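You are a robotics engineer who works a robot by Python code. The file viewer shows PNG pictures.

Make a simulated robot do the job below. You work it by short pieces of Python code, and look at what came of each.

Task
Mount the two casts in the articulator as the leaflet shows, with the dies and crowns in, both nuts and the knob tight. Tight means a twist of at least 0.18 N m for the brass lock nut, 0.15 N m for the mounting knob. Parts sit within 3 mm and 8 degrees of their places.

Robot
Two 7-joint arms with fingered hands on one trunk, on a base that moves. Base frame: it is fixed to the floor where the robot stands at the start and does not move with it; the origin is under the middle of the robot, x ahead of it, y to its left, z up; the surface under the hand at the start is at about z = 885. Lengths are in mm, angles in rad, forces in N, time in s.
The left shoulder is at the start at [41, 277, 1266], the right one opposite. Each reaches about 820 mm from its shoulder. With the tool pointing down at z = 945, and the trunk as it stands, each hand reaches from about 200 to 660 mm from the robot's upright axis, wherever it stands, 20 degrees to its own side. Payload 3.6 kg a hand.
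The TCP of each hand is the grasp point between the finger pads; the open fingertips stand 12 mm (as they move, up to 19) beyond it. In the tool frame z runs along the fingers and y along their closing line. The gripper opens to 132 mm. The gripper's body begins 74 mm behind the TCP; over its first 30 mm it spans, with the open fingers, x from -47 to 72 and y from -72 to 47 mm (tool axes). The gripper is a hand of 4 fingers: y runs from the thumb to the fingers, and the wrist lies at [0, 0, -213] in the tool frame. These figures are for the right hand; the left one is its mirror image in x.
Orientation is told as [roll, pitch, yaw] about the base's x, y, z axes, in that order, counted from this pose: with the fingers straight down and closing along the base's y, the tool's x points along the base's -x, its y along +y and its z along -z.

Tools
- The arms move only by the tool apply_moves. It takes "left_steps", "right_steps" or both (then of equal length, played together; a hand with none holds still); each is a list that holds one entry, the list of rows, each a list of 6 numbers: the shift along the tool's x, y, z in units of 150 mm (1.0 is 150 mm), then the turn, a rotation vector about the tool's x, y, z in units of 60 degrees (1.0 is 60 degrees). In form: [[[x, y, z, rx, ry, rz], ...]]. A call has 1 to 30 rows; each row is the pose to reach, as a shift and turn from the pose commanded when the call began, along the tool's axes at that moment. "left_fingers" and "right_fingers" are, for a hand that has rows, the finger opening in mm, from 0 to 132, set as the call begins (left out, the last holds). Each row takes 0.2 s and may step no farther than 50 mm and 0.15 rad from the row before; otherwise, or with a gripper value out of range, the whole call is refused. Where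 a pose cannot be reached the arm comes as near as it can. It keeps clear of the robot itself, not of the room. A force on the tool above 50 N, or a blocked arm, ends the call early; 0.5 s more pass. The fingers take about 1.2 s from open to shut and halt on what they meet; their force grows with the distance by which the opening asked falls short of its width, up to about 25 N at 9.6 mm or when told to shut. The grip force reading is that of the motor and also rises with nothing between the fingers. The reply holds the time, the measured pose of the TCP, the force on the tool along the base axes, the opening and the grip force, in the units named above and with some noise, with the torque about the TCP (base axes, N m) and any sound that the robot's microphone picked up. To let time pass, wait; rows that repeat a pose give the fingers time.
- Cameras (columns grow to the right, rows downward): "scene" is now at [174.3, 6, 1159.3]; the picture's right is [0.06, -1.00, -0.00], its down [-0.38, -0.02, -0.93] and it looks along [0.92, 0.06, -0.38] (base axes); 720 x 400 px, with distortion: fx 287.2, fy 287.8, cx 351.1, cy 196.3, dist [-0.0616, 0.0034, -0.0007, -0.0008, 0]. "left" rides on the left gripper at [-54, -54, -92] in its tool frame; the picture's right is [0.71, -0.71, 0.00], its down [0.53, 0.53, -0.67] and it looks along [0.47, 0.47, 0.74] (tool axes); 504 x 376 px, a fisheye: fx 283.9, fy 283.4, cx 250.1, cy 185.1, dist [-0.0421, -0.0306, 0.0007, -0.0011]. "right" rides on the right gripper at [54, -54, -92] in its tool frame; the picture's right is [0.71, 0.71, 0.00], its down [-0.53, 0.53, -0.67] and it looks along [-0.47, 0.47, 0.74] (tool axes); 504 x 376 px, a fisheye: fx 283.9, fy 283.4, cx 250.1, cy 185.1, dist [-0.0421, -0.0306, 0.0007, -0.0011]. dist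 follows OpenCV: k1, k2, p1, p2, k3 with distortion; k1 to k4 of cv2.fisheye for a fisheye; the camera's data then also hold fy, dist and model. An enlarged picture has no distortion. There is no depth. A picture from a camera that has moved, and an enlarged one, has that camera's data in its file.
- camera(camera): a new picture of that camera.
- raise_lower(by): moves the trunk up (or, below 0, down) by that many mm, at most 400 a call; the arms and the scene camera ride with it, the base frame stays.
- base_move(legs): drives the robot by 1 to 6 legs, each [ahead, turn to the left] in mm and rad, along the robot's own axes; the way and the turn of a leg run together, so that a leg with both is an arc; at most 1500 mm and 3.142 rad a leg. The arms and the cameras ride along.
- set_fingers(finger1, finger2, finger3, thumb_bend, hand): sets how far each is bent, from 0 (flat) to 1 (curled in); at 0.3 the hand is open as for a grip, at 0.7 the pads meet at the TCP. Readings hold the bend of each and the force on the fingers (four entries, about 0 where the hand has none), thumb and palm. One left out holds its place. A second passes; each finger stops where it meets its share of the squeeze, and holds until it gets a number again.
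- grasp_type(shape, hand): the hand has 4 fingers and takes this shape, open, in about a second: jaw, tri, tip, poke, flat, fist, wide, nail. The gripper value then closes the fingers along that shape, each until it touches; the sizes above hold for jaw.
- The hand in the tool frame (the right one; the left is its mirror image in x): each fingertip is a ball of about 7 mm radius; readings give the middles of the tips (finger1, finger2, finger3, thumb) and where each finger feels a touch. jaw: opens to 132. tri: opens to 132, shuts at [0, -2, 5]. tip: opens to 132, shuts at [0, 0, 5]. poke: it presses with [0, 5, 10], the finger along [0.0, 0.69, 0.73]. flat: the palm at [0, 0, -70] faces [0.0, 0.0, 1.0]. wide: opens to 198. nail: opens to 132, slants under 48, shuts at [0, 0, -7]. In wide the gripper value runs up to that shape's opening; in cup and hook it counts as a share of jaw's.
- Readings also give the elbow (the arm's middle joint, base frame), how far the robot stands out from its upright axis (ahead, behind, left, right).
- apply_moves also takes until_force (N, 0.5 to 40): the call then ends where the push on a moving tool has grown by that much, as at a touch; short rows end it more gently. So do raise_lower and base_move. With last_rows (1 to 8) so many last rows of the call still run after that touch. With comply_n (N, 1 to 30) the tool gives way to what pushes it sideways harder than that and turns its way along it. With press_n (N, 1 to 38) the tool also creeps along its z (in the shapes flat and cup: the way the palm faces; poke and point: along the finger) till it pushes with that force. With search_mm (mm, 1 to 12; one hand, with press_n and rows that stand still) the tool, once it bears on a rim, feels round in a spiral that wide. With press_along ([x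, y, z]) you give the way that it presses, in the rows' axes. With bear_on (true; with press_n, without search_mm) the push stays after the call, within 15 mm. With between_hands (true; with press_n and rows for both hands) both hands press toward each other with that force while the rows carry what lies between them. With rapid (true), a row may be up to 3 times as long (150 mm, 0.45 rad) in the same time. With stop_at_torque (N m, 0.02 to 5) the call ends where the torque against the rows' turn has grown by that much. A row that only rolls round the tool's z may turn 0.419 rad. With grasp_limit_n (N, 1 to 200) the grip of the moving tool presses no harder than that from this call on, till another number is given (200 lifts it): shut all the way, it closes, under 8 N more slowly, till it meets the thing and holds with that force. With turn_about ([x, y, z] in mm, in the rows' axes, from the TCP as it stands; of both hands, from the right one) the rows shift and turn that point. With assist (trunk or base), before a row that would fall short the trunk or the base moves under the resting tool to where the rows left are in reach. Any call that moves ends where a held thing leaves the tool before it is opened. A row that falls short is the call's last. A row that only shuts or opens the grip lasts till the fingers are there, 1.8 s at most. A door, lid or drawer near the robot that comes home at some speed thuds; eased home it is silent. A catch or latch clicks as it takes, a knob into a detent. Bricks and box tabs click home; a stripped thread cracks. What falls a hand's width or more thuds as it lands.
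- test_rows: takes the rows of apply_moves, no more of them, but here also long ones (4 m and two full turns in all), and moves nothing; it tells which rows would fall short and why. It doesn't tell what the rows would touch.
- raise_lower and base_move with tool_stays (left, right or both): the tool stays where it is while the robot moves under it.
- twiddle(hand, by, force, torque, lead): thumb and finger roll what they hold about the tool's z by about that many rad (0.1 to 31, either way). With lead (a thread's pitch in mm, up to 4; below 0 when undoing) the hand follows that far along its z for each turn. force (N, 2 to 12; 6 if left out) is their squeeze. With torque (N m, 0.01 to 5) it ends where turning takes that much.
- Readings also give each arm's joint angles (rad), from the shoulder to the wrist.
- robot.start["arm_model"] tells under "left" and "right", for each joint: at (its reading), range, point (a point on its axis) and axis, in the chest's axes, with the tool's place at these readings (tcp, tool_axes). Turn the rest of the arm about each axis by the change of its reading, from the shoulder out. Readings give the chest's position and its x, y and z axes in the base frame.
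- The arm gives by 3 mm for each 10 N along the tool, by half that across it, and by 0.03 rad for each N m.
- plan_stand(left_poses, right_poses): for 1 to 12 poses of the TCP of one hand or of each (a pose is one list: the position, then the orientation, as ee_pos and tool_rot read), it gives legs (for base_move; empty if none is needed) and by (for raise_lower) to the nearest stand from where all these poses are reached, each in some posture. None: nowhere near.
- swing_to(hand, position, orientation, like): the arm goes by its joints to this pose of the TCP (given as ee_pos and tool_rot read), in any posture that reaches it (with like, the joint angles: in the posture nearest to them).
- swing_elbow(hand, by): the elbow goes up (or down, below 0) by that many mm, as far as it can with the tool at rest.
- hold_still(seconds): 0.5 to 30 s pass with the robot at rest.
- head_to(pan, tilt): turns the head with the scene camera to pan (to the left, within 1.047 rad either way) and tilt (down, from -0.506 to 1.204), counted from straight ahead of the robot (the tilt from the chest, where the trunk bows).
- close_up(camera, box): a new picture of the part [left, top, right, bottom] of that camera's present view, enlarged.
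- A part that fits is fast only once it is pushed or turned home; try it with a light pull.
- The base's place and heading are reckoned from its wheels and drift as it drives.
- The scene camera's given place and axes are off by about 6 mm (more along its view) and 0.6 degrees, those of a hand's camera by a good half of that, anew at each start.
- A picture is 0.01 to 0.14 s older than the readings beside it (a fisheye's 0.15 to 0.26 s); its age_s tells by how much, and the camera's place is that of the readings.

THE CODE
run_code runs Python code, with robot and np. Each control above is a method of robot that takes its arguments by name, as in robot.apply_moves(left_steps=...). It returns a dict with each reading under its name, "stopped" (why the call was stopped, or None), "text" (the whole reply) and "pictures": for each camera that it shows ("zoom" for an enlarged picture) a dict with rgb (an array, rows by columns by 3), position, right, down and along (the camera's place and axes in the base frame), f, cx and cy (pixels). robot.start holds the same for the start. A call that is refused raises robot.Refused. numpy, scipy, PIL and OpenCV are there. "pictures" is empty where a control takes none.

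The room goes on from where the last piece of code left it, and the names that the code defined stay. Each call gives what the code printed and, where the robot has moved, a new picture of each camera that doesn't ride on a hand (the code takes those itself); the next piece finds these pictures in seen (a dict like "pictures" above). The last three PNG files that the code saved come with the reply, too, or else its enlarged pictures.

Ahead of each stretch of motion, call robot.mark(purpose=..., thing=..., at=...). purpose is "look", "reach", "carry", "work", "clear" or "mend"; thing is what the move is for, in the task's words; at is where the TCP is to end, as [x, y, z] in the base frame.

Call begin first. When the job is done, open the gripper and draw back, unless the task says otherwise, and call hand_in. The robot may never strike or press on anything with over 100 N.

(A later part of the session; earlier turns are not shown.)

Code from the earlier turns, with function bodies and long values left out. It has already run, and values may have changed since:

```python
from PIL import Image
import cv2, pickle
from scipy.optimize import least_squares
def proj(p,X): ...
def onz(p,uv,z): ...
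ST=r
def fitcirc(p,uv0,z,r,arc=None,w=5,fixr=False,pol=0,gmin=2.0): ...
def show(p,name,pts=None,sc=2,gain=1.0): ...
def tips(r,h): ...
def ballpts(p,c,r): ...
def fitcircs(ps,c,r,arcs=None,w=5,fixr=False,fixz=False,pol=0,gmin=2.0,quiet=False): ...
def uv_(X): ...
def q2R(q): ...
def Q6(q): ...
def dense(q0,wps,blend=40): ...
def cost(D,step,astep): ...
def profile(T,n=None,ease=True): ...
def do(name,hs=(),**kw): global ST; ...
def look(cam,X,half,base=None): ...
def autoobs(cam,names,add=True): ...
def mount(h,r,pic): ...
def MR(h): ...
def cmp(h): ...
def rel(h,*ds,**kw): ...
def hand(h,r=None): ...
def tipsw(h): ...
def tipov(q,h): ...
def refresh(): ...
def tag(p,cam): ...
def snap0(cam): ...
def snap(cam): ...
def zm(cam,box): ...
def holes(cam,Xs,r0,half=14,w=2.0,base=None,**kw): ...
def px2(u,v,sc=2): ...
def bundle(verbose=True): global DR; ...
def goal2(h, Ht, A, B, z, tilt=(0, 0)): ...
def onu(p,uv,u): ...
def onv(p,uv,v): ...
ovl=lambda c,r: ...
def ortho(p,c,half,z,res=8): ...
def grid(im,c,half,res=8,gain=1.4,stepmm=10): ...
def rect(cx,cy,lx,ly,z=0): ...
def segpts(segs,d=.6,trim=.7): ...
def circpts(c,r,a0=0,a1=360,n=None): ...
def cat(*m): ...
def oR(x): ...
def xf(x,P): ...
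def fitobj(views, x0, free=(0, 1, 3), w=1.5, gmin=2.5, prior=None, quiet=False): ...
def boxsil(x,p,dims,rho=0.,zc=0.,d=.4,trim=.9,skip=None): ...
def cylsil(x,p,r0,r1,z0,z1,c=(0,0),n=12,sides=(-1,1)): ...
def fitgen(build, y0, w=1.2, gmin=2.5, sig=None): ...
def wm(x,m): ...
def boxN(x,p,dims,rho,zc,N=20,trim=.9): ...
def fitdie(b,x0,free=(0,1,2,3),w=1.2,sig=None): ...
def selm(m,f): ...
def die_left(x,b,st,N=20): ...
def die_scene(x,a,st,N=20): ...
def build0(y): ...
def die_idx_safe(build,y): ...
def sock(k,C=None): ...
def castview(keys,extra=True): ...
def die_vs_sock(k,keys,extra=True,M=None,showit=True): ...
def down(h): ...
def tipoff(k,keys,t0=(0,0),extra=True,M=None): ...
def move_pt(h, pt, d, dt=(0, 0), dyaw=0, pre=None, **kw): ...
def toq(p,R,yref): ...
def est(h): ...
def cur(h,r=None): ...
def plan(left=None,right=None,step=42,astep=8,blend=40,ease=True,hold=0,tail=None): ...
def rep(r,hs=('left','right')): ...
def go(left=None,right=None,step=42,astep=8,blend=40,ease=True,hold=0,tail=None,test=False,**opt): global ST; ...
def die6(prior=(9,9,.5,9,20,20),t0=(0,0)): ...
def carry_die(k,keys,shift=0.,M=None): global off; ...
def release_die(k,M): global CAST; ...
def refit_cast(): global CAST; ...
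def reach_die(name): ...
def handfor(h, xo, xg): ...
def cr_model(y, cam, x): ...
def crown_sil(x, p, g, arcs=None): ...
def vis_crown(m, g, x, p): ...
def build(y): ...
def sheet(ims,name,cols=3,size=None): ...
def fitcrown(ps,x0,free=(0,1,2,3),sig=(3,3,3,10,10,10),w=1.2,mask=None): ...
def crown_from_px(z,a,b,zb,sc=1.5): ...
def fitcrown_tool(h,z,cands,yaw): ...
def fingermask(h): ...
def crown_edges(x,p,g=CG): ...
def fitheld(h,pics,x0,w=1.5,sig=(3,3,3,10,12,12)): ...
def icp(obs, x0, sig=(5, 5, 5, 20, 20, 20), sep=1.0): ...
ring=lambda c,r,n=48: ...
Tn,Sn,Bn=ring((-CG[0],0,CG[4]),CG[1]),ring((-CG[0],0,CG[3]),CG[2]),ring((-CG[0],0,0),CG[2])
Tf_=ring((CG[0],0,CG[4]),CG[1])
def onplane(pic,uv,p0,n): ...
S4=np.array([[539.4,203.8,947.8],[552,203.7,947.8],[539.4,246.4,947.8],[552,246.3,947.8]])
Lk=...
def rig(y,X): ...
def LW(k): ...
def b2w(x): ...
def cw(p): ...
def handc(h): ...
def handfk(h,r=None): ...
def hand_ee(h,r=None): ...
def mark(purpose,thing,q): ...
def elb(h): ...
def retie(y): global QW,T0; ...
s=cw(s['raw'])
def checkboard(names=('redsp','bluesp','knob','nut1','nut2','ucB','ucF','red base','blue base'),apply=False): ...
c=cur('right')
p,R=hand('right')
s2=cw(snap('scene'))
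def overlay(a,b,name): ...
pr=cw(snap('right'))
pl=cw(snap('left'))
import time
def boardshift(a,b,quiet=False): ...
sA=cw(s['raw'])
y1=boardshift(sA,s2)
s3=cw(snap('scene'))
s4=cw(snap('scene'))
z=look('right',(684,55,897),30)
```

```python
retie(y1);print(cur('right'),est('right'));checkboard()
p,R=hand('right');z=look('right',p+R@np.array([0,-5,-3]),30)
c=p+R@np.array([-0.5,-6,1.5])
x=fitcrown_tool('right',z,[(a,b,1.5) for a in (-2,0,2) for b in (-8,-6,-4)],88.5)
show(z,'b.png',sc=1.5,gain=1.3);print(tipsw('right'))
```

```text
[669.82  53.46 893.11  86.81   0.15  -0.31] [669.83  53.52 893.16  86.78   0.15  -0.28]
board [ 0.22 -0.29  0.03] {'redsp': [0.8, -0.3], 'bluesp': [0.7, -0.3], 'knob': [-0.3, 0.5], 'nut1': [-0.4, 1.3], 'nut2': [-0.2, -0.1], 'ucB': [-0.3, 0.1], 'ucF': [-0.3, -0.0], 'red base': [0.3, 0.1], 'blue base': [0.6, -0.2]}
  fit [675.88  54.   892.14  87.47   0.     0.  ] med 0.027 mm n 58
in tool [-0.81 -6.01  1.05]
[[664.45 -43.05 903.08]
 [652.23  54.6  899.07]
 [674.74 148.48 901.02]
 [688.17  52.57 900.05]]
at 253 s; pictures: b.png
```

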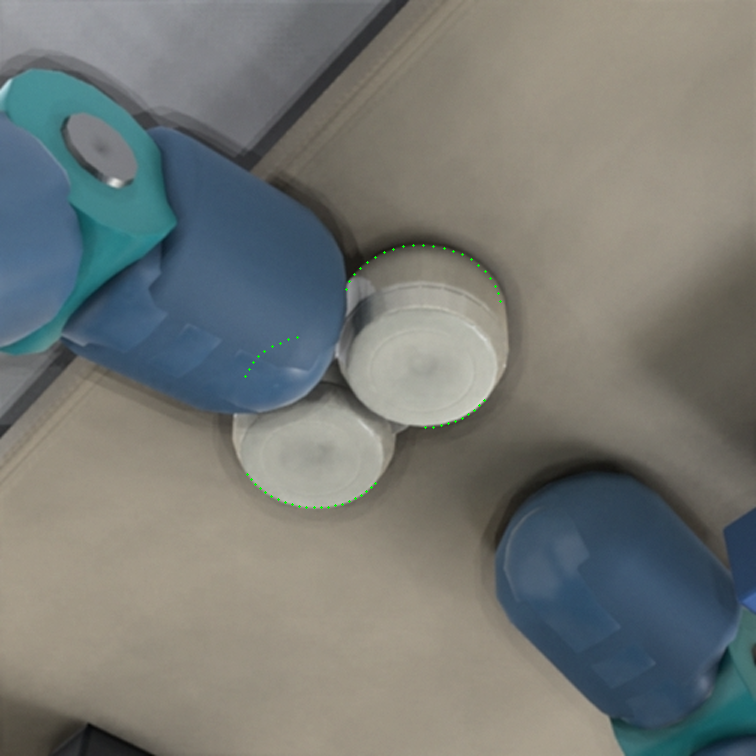

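```python
sB=cw(snap('scene'))
r=rel('right',(0,0,0),right_fingers=0,grasp_limit_n=5,press_n=2,hold=3)
print(ST['right_fingertips'],ST['right_bend'],ST['right_finger forces'],ST.get('right_touch'))
p,R=hand('right');z=look('right',p+[0,0,3],28);show(z,'a.png',sc=1.5,gain=1.3);y2=boardshift(sB,cw(snap('scene')))
```

```text
> right_mean force: [2.54, 0.04, 2.53]
  > right_touch: [[91.4, 0.2, 0.2], [-0.5, 5.9, -2.1], [-69.7, 5.7, -31.1], [0.2, -5.1, -1.1]]
right t=254.4 [670.29  53.79 893.37  86.78   0.06  -0.14] est-cmd [ 0.47  0.33  0.27 -0.03 -0.08  0.17] F [2.72 1.67 3.2 ] T [0.006, 0.073, -0.18] open 6.2 grip 5.8 [1.6, 5.7, 3.8, 0.0, 5.4, 0.1] j [0.935, 2.032, -1.215, -2.48]
[[91.7, 0.4, -4.6], [0.1, 10.5, -5.8], [-91.7, -0.6, -4.9], [-0.1, -9.9, -7.2]] [0.11, 0.73, 0.1, 0.62] [1.6, 5.7, 3.8, 0.0, 5.4, 0.1] [[91.4, 0.2, 0.2], [-0.5, 5.9, -2.1], [-69.7, 5.7, -31.1], [0.2, -5.1, -1.1]]
shift [1.15 1.9  0.14] 10
at 255 s; pictures: scene, a.png
```

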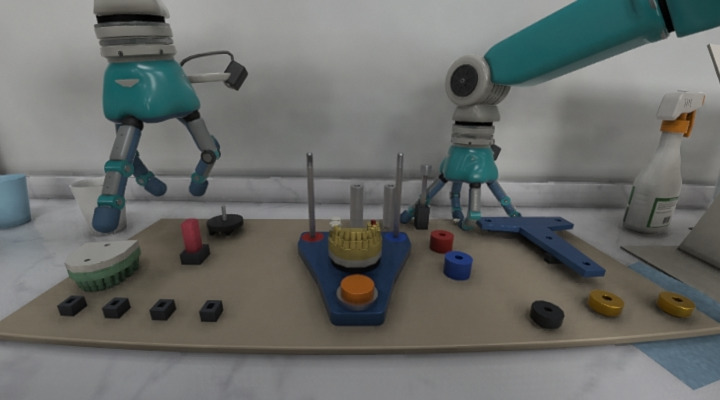

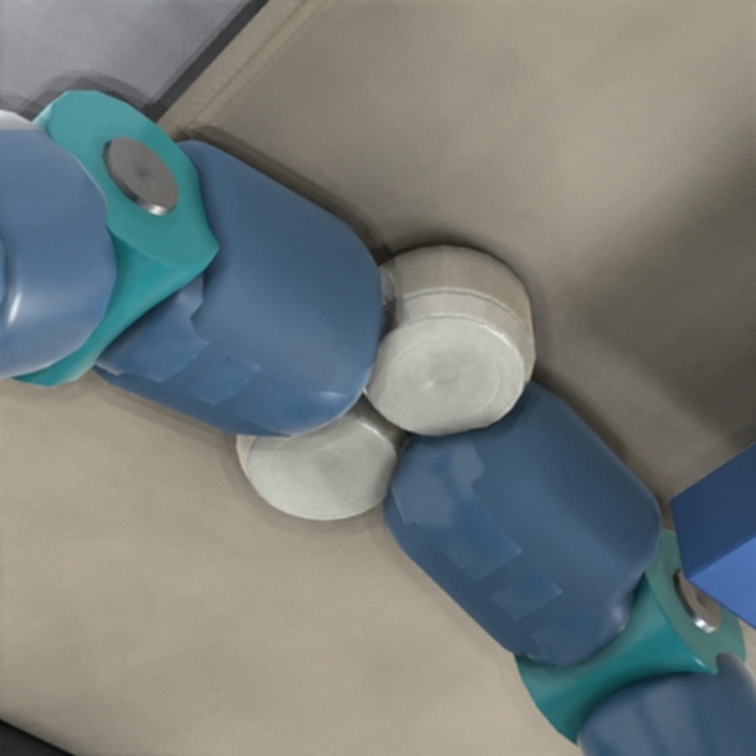

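```python
mark('carry','crown pair',(545.7,203.8,945))
c=cur('right')
r=go(right=[c+Q6((1,0,8)),c+Q6((6,-2,38))],step=9,blend=5,hold=2)
print(ST['right_fingertips'],ST['right_bend'],ST['right_finger forces'],ST.get('right_touch'))
y2=boardshift(sB,cw(snap('scene')));retie(y2);checkboard()
p,R=hand('right');z=look('right',p+[0,0,3],22)
y=fitheld('right',[z],[*(p+R@np.array([0,1.2,1.5])),cur('right')[3]-0.5,0,0],w=1.5,sig=(1.5,1.5,1.5,4,4,4));print('in tool',R.T@(y[:3]-p),est('right'))
show(z,'a.png',sc=2,gain=1.3)
```

```text
> right_mean force: [0.11, -0.04, 0.24]
  > right_touch: [-, [0.0, 6.0, -1.7], -, [-0.3, -4.6, -2.4]]
right t=256.3 [674.95  51.3  929.28  87.01   0.09  -0.16] est-cmd [-1.33 -0.49 -2.09  0.23  0.03 -0.02] F [-0.28  0.35  0.9 ] T [-0.016, 0.027, -0.02] open 5.6 grip 5.1 [0.0, 5.7, 0.0, 0.1, 5.6, 0.0] j [0.922, 2.035, -1.286, -2.499]
[[87.3, 0.6, -2.0], [0.1, 10.5, -5.8], [-87.5, 0.3, -1.8], [-0.1, -9.9, -7.2]] [0.15, 0.73, 0.15, 0.62] [0.0, 5.7, 0.0, 0.1, 5.6, 0.0] [None, [0.0, 6.0, -1.7], None, [-0.3, -4.6, -2.4]]
shift [3.13 1.74 0.51] 10
board [ 0.15 -0.44 -0.02] {'redsp': [1.0, -0.3], 'bluesp': [0.9, -0.3], 'knob': [-0.3, 0.7], 'nut1': [-0.8, 2.1], 'nut2': [0.1, 0.0], 'ucB': [-0.1, 0.1], 'ucF': [-0.2, -0.1], 'red base': [0.0, -0.0], 'blue base': [0.1, -0.2]}
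  fit [669.47  48.81 928.32  85.87  -0.65  -3.7 ] med 0.038 n 50
in tool [-0.42  0.81  0.93] [670.25  48.33 929.25  86.5    0.09  -0.16]
at 258 s; pictures: scene, a.png
```

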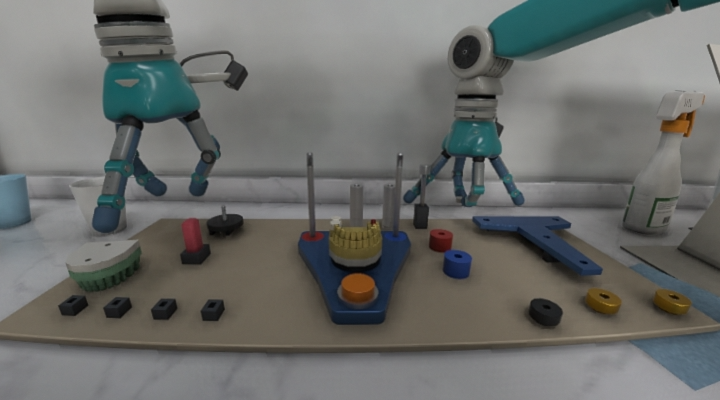

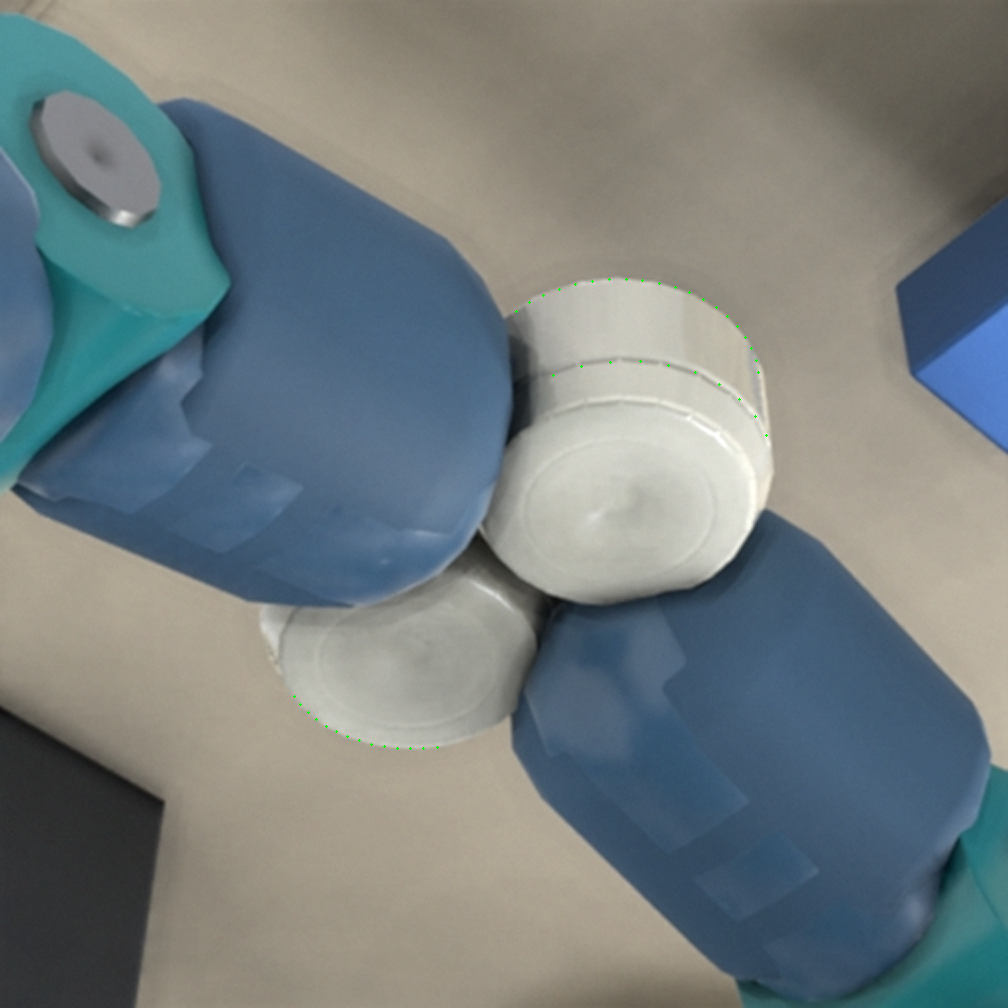

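```python
CRT2=R.T@(y[:3]-p);Y0=y.copy();Pp,Rp=hand('right');sB=cw(snap('scene'))
r=go(right=[(668,15,955,80,0,0),(610,10,978,40,0,0),(520,70,985,0,0,0),(476,150,985,0,0,0),(476,198,978,0,0,0),(546,203.2,961,0.3,0,0)],step=36,blend=30,hold=2)
print(ST['right_fingertips'],ST['right_finger forces'],elb('right'));y2=boardshift(sB,cw(snap('scene')))
p,R=hand('right')
zw=look('right',(540,215,942),40);z=look('right',(545.7,203.8,953),20);z2=look('scene',(545.7,203.8,950),30)
y=fitheld('right',[z],[*(p+R@(CRT2+[0,0,.7])),cur('right')[3]-0.6,-3,0],w=1.6,sig=(1.5,1.5,1.5,4,4,4));print('in tool',R.T@(y[:3]-p))
show(zw,'b.png',np.concatenate([ring(s_,2.1,16) for s_ in S4[:2]]),sc=2,gain=1.3);show(z,'a.png',np.concatenate([ring(s_-[0,0,5.1],3.1,24) for s_ in S4[:2]]),sc=2,gain=1.2);show(z2,'c.png',np.concatenate([ring(s_,6.5,36) for s_ in S4[:2]]),sc=2,gain=1.5)
```

```text
> right_mean force: [0.14, -0.03, -0.4]
  > right_touch: [-, [0.6, 6.3, -2.0], -, [-0.3, -4.5, -1.8]]
right t=262.2 [542.99 202.27 959.67   0.49  -0.02   0.03] est-cmd [-3.01 -0.93 -1.33  0.19 -0.02  0.03] F [0.34 0.88 0.1 ] T [-0.031, 0.004, 0.0] open 5.5 grip 4.8 [0.0, 5.6, 0.0, 0.0, 5.3, 0.1] j [1.421, 2.217, -1.058, -0.504]
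[[87.3, 0.6, -2.0], [-0.3, 10.2, -6.4], [-87.5, 0.3, -1.8], [-0.1, -9.9, -7.2]] [0.0, 5.6, 0.0, 0.0, 5.3, 0.1] [ 399.    -13.32 1299.1 ]
shift [ 0.11 -0.06 -0.  ] 11
  fit [543.46 203.03 958.88  -0.29  -2.65   0.99] med 0.017 n 47
in tool [-0.47  0.76  0.79]
at 262 s; pictures: scene, b.png, a.png, c.png
```

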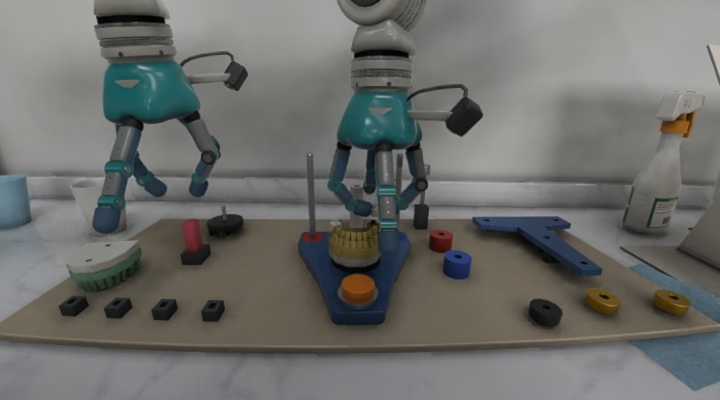

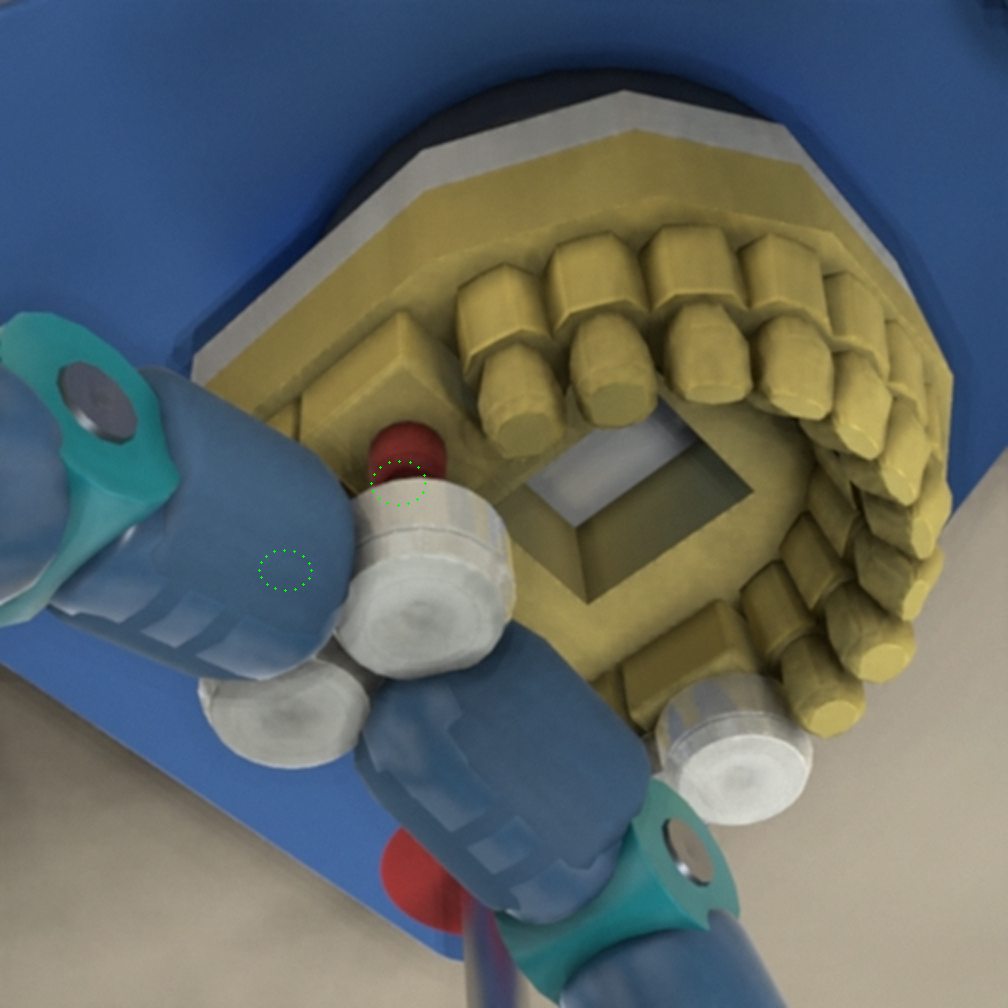

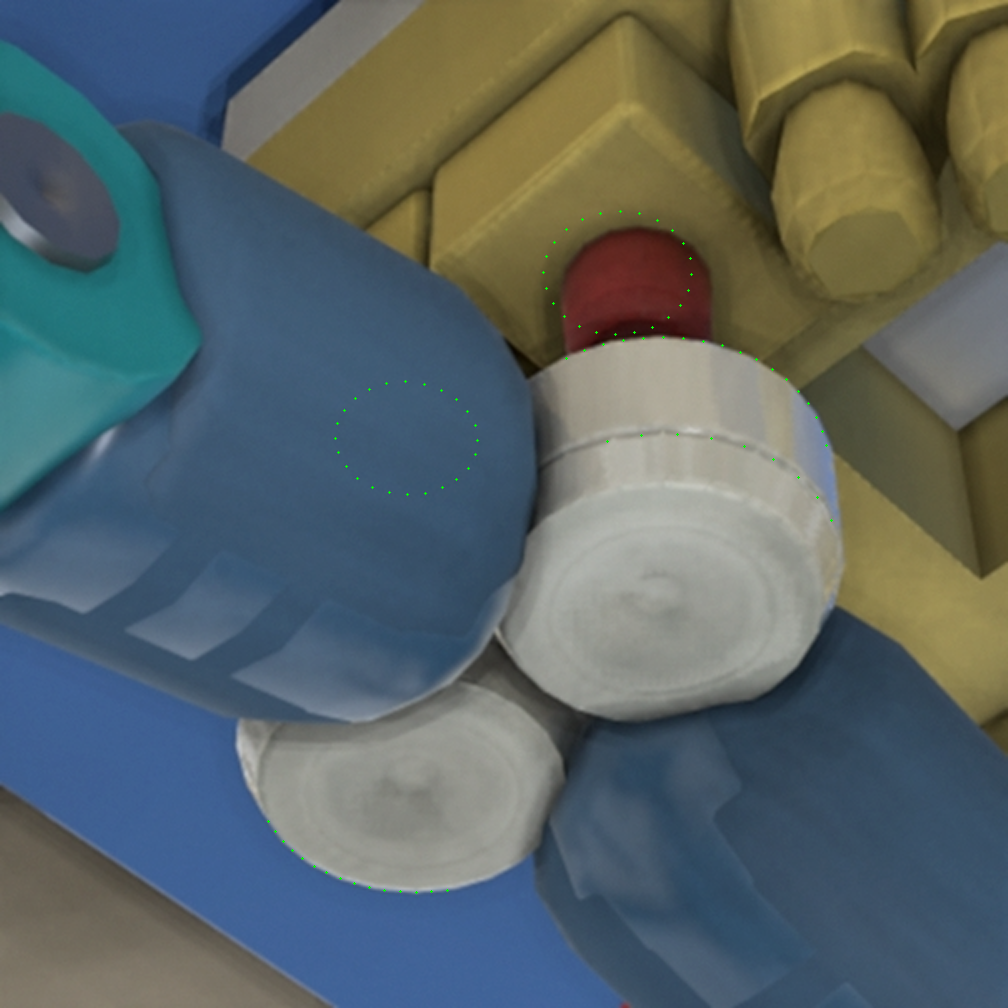

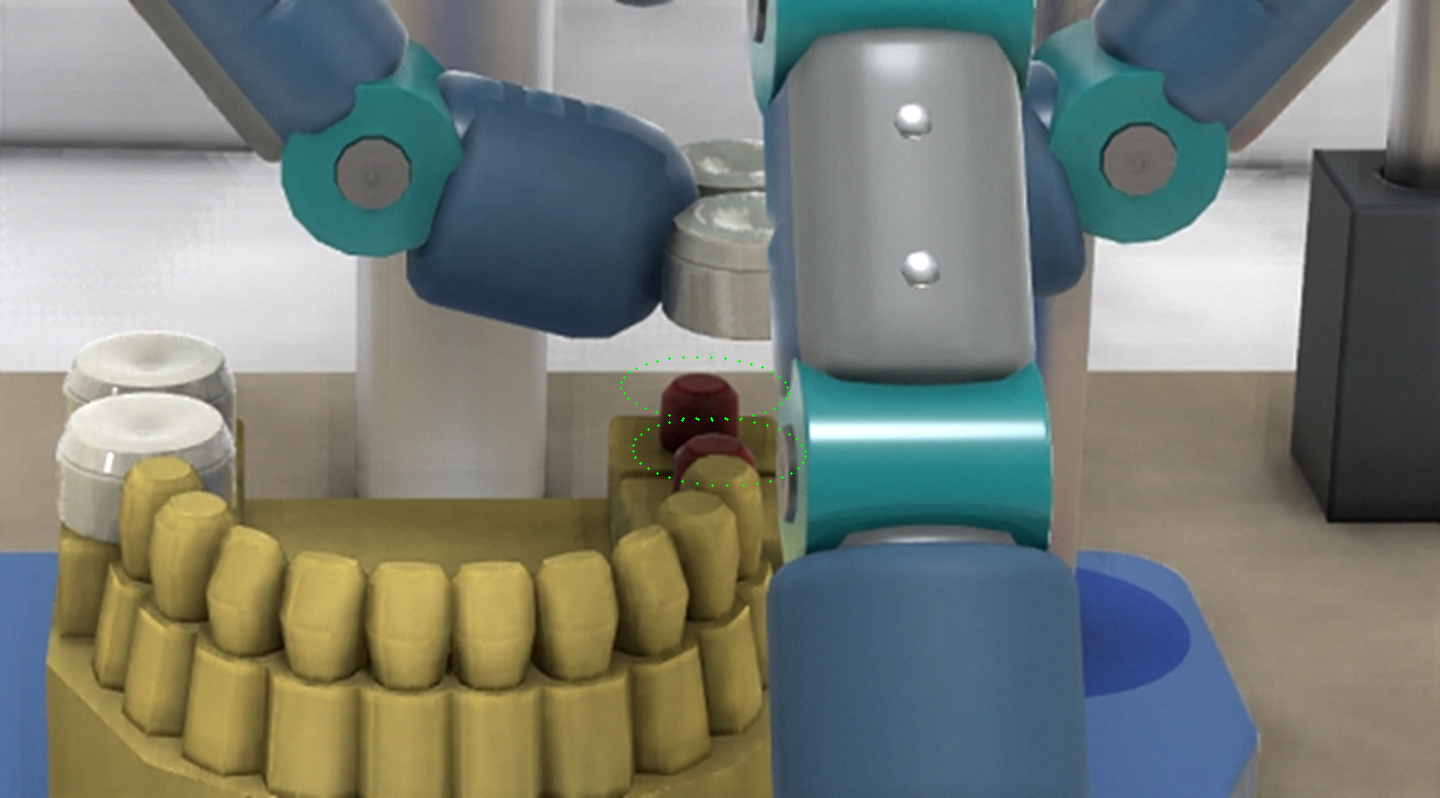

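```python
def stumpfit(z,S):
    # front stump's foot in the hand picture
    best=None
    for d in ((0,0),(1,0),(0,1),(-1,0),(0,-1),(1,1),(-1,1),(0,2)):
        f=fitcirc(z,S+np.array([d[0],d[1],-5.1]),942.7,3.1,arc=[(-55,55)],w=6,fixr=True,gmin=4);z['_ov'].pop()
        sc=(f['med']+.05)/max(f['n'],1)
        if best is None or sc<best[0]: best=(sc,f)
    return best[1]
r=rel('right',(2.2,2.3,-7.5),hold=2,step=8)
print(ST['right_fingertips'],ST['right_finger forces'])
p,R=hand('right')
z=look('right',(545.7,203.8,950),20);z2=look('scene',(545.7,203.8,950),30)
y=fitheld('right',[z],[*(p+R@np.array([-0.47,0.76,0.79])),cur('right')[3]-0.6,-3,0],w=1.0,sig=(1.5,1.5,1.5,4,4,4));print('in tool',R.T@(y[:3]-p))
show(z,'a.png',np.concatenate([ring(s_-[0,0,5.1],3.1,24) for s_ in S4[:1]]),sc=2,gain=1.2);show(z2,'c.png',np.concatenate([ring(s_+[0,0.3,0],6.5,36) for s_ in S4[:2]]),sc=2,gain=1.5)
```

```text
> right_mean force: [0.23, 0.05, -0.31]
  > right_touch: [-, [0.4, 5.8, -2.2], -, [0.4, -4.9, -1.5]]
right t=263.0 [545.84 205.16 952.46   0.44   0.04   0.03] est-cmd [-2.36 -0.34 -1.04  0.14  0.04  0.03] F [0.59 0.11 0.1 ] T [-0.016, -0.023, 0.0] open 5.5 grip 5.1 [0.0, 5.7, 0.0, 0.0, 5.3, 0.0] j [1.401, 2.21, -1.054, -0.504]
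[[87.3, 0.6, -2.0], [-0.3, 10.2, -6.4], [-87.5, 0.3, -1.8], [-0.1, -9.9, -7.2]] [0.0, 5.7, 0.0, 0.0, 5.3, 0.0]
  fit [546.46 206.05 951.4   -1.4   -2.67  -0.12] med 0.025 n 48
in tool [-0.63  0.89  1.05]
at 263 s; pictures: scene, a.png, c.png
```

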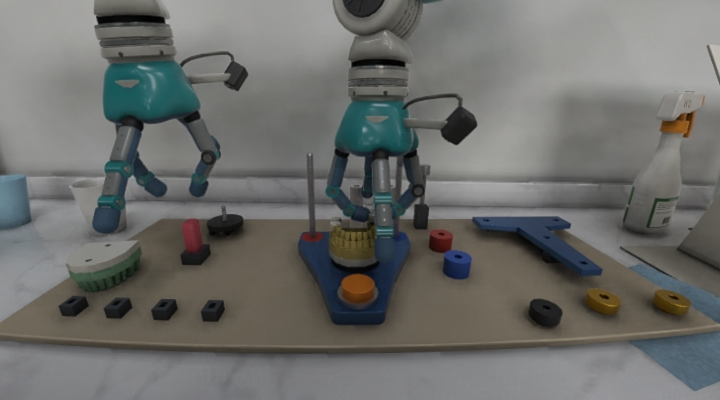

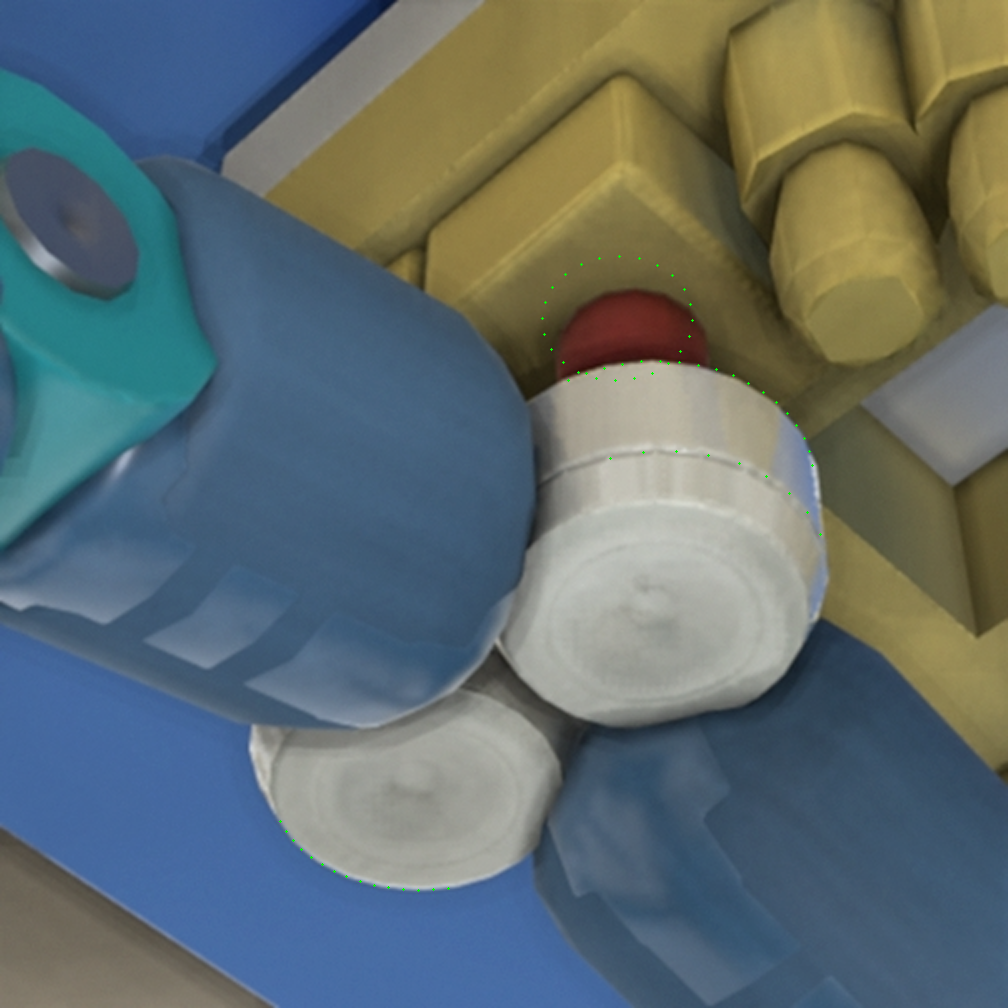

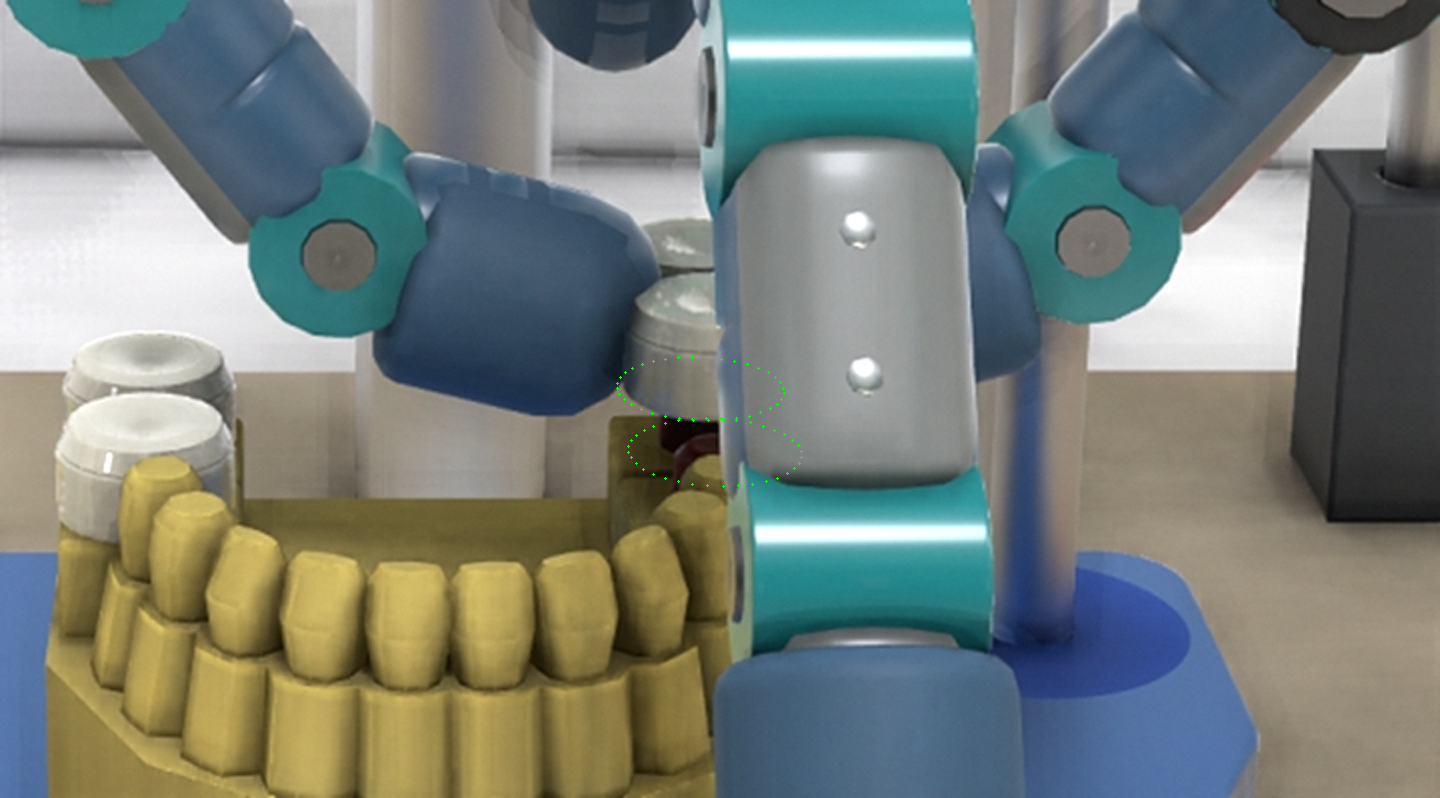

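```python
c=cur('right')
r=go(right=[c+Q6((0.7,-0.3,-2.5,0.7,2.3,0)),c+Q6((0.7,-0.3,-12,0.7,2.3,0))],step=2.2,blend=1,until_force=1.5)
print(ST['right_fingertips'],ST['right_finger forces'])
p,R=hand('right')
z=look('right',(545.7,203.8,947),20);z2=look('scene',(545.7,203.8,950),30)
y=fitheld('right',[z],[*(p+R@np.array([-0.55,0.8,0.9])),cur('right')[3]-1,0,0],w=1.0,sig=(1.5,1.5,1.5,4,4,4));print('in tool',R.T@(y[:3]-p))
show(z,'a.png',sc=2,gain=1.2);show(z2,'c.png',np.concatenate([ring(S4[0]+[0,0.3,dz],6.5,36) for dz in (-5.1,0.3)]),sc=2,gain=1.5)
```

```text
STOPPED: stopped in row 7 (right hand): the force on the tool changed by as much as was asked; the commanded pose now lies on the row's line, as far along as the tool got
  > right_touch: [-, [-0.2, 6.4, -2.5], -, [-0.1, -6.3, -1.5]]
right t=264.9 [546.53 204.4  942.47   0.98   2.37  -0.12] est-cmd [-2.37 -0.8   0.97 -0.02  0.07 -0.12] F [-0.12 -0.94  2.8 ] T [0.045, -0.022, 0.03] open 6.2 grip 4.8 [0.0, 6.3, 0.0, 0.0, 6.5, 0.0] j [1.419, 2.19, -1.009, -0.515]
[[87.3, 0.6, -2.0], [-0.3, 10.2, -6.4], [-87.5, 0.3, -1.8], [-0.1, -9.9, -7.2]] [0.0, 6.3, 0.0, 0.0, 6.5, 0.0]
  fit [547.06 205.38 941.82  -1.15  -0.    -0.31] med 0.017 n 48
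in tool [-0.55  0.94  0.7 ]
at 265 s; pictures: scene, a.png, c.png
```

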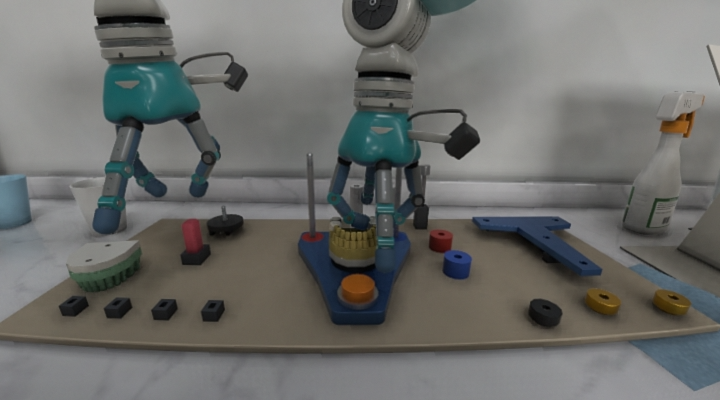

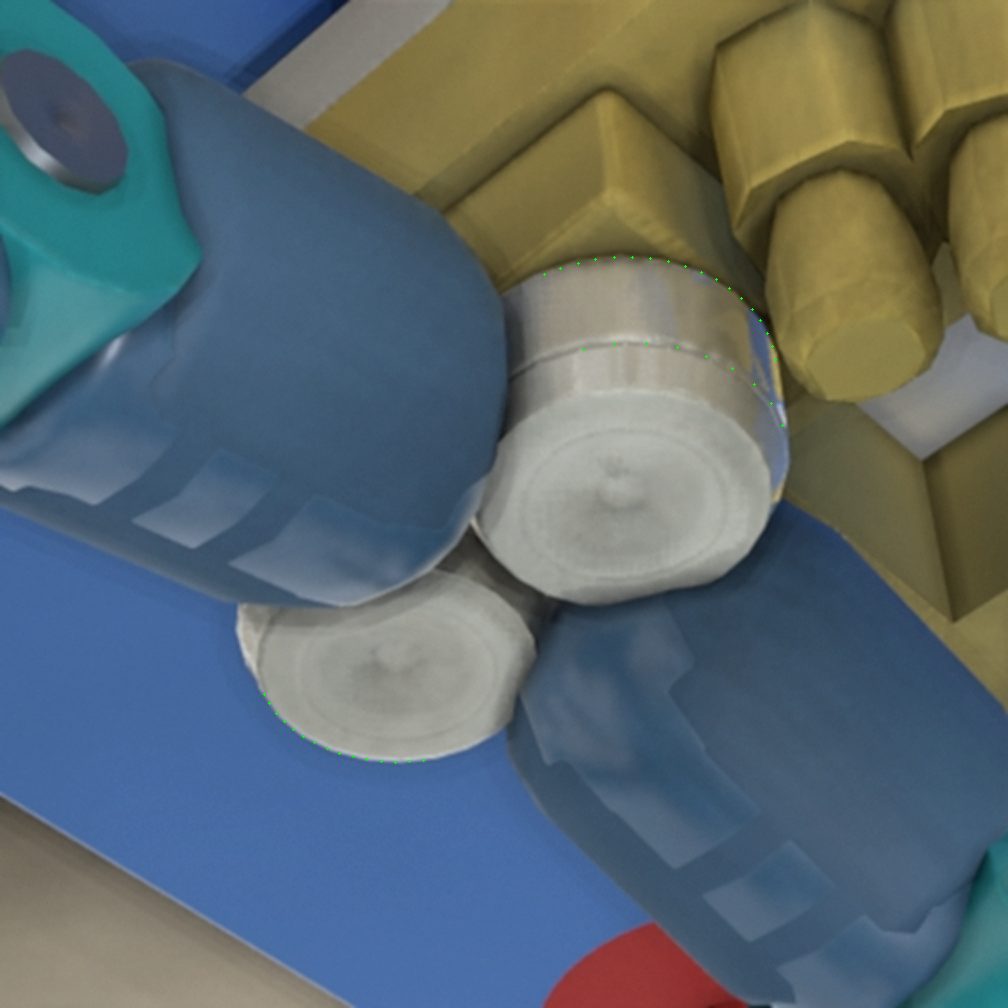

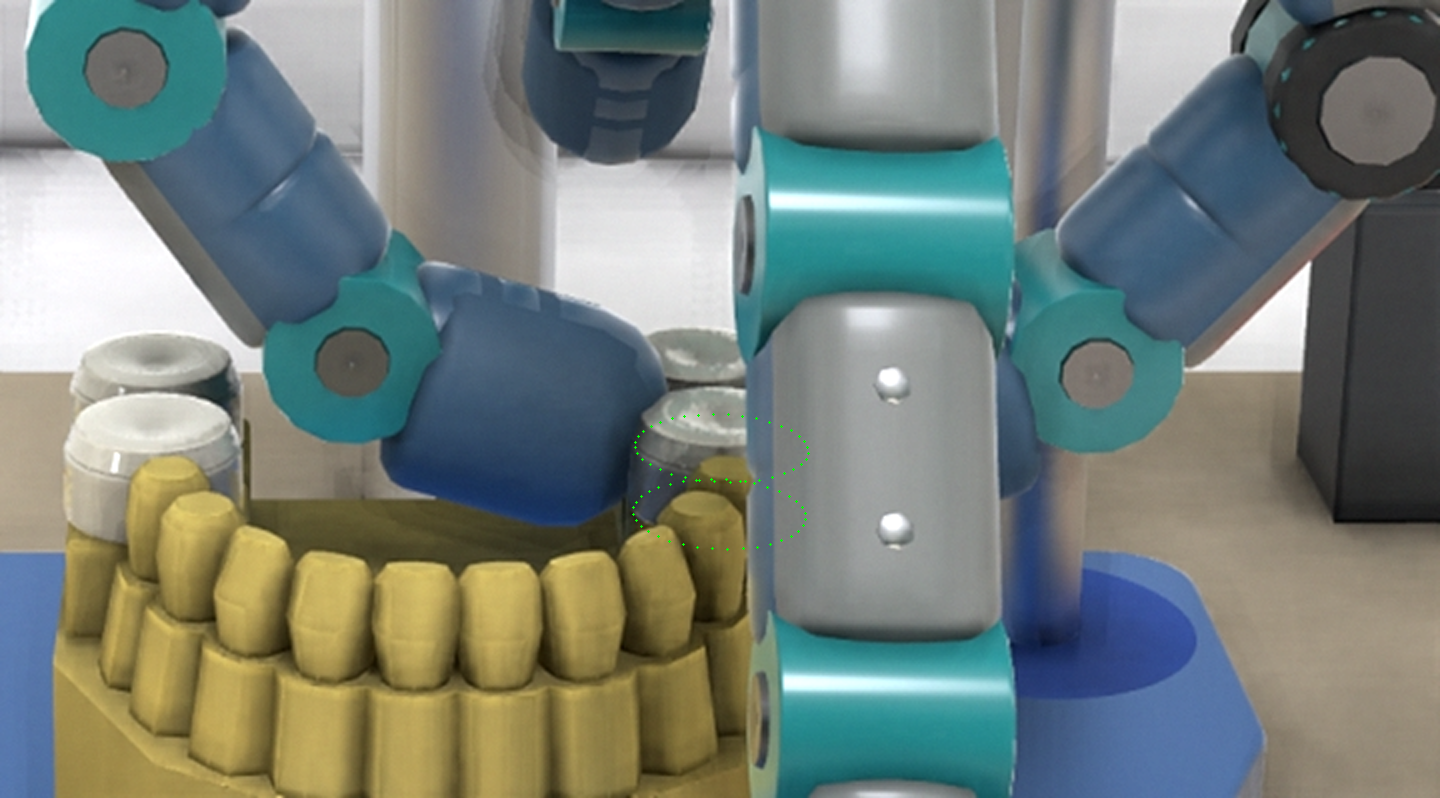

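```python
mark('clear','crown pair',(520,60,1010))
r=rel('right',(0,-0.3,0.4),right_fingers=15,hold=1)
print(ST['right_fingertips'],ST['right_finger forces'])
c=cur('right')
r=go(right=[c+Q6((0,0,25,0,-2.3,0)),(478,200,990,0,0,0),(478,150,1000,5,0,0),(520,60,1010,45,0,0)],step=34,blend=20,hold=2)
y2=boardshift(sB,cw(snap('scene')));print(elb('right'))
z2=look('scene',(545.7,225,947),36);z=look('right',(540,225,945),36)
show(z2,'a.png',np.concatenate([xf(Q6([545.7,v,942.7,-0.3]),m) for m in (Tn,Tf_) for v in (246.35,203.75)]),sc=2,gain=1.5);show(z,'b.png',sc=1.5,gain=1.2)
zb=look('left',(556,422,925),30);zs=look('scene',(556,422,920),32)
sheet([show(zb,None,sc=2,gain=1.3),show(zs,None,sc=2,gain=1.6)],'c.png',cols=2,size=640);print(cur('left'),est('left'))
```

```text
right t=266.4 [548.04 203.1  942.62   0.97   2.33  -0.03] est-cmd [ 1.51 -1.01 -0.25 -0.02 -0.04  0.09] F [ 0.04 -0.2  -0.1 ] T [0.0, 0.0, 0.01] open 15.1 grip 0.1 [0.1, 0.1, 0.1, 0.0, 0.1, 0.0] j [1.417, 2.19, -1.011, -0.518]
[[92.7, 0.6, -5.7], [0.1, 14.1, -6.2], [-94.9, -0.7, -7.7], [-0.3, -15.4, -6.9]] [0.1, 0.1, 0.1, 0.0, 0.1, 0.0]
  > right_mean force: [-0.08, -0.1, 0.12]
right t=269.2 [ 520.22   58.67 1008.14   45.2    -0.34    0.14] est-cmd [ 0.22 -1.33 -1.86  0.2  -0.34  0.14] F [ 0.67 -0.28 -0.2 ] T [0.022, -0.006, 0.01] open 15.3 grip 0.1 [0.0, 0.1, 0.0, 0.0, 0.1, 0.1] j [1.784, 2.051, -1.169, -1.326]
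shift [-0.03 -0.02  0.01] 11
[ 360.18 -157.42 1324.1 ]
[548.65 422.68 990.    -2.34  -0.42 -10.29] [548.04 421.98 989.68  -2.4   -0.23 -10.04]
at 269 s; pictures: scene, a.png, b.png, c.png
```

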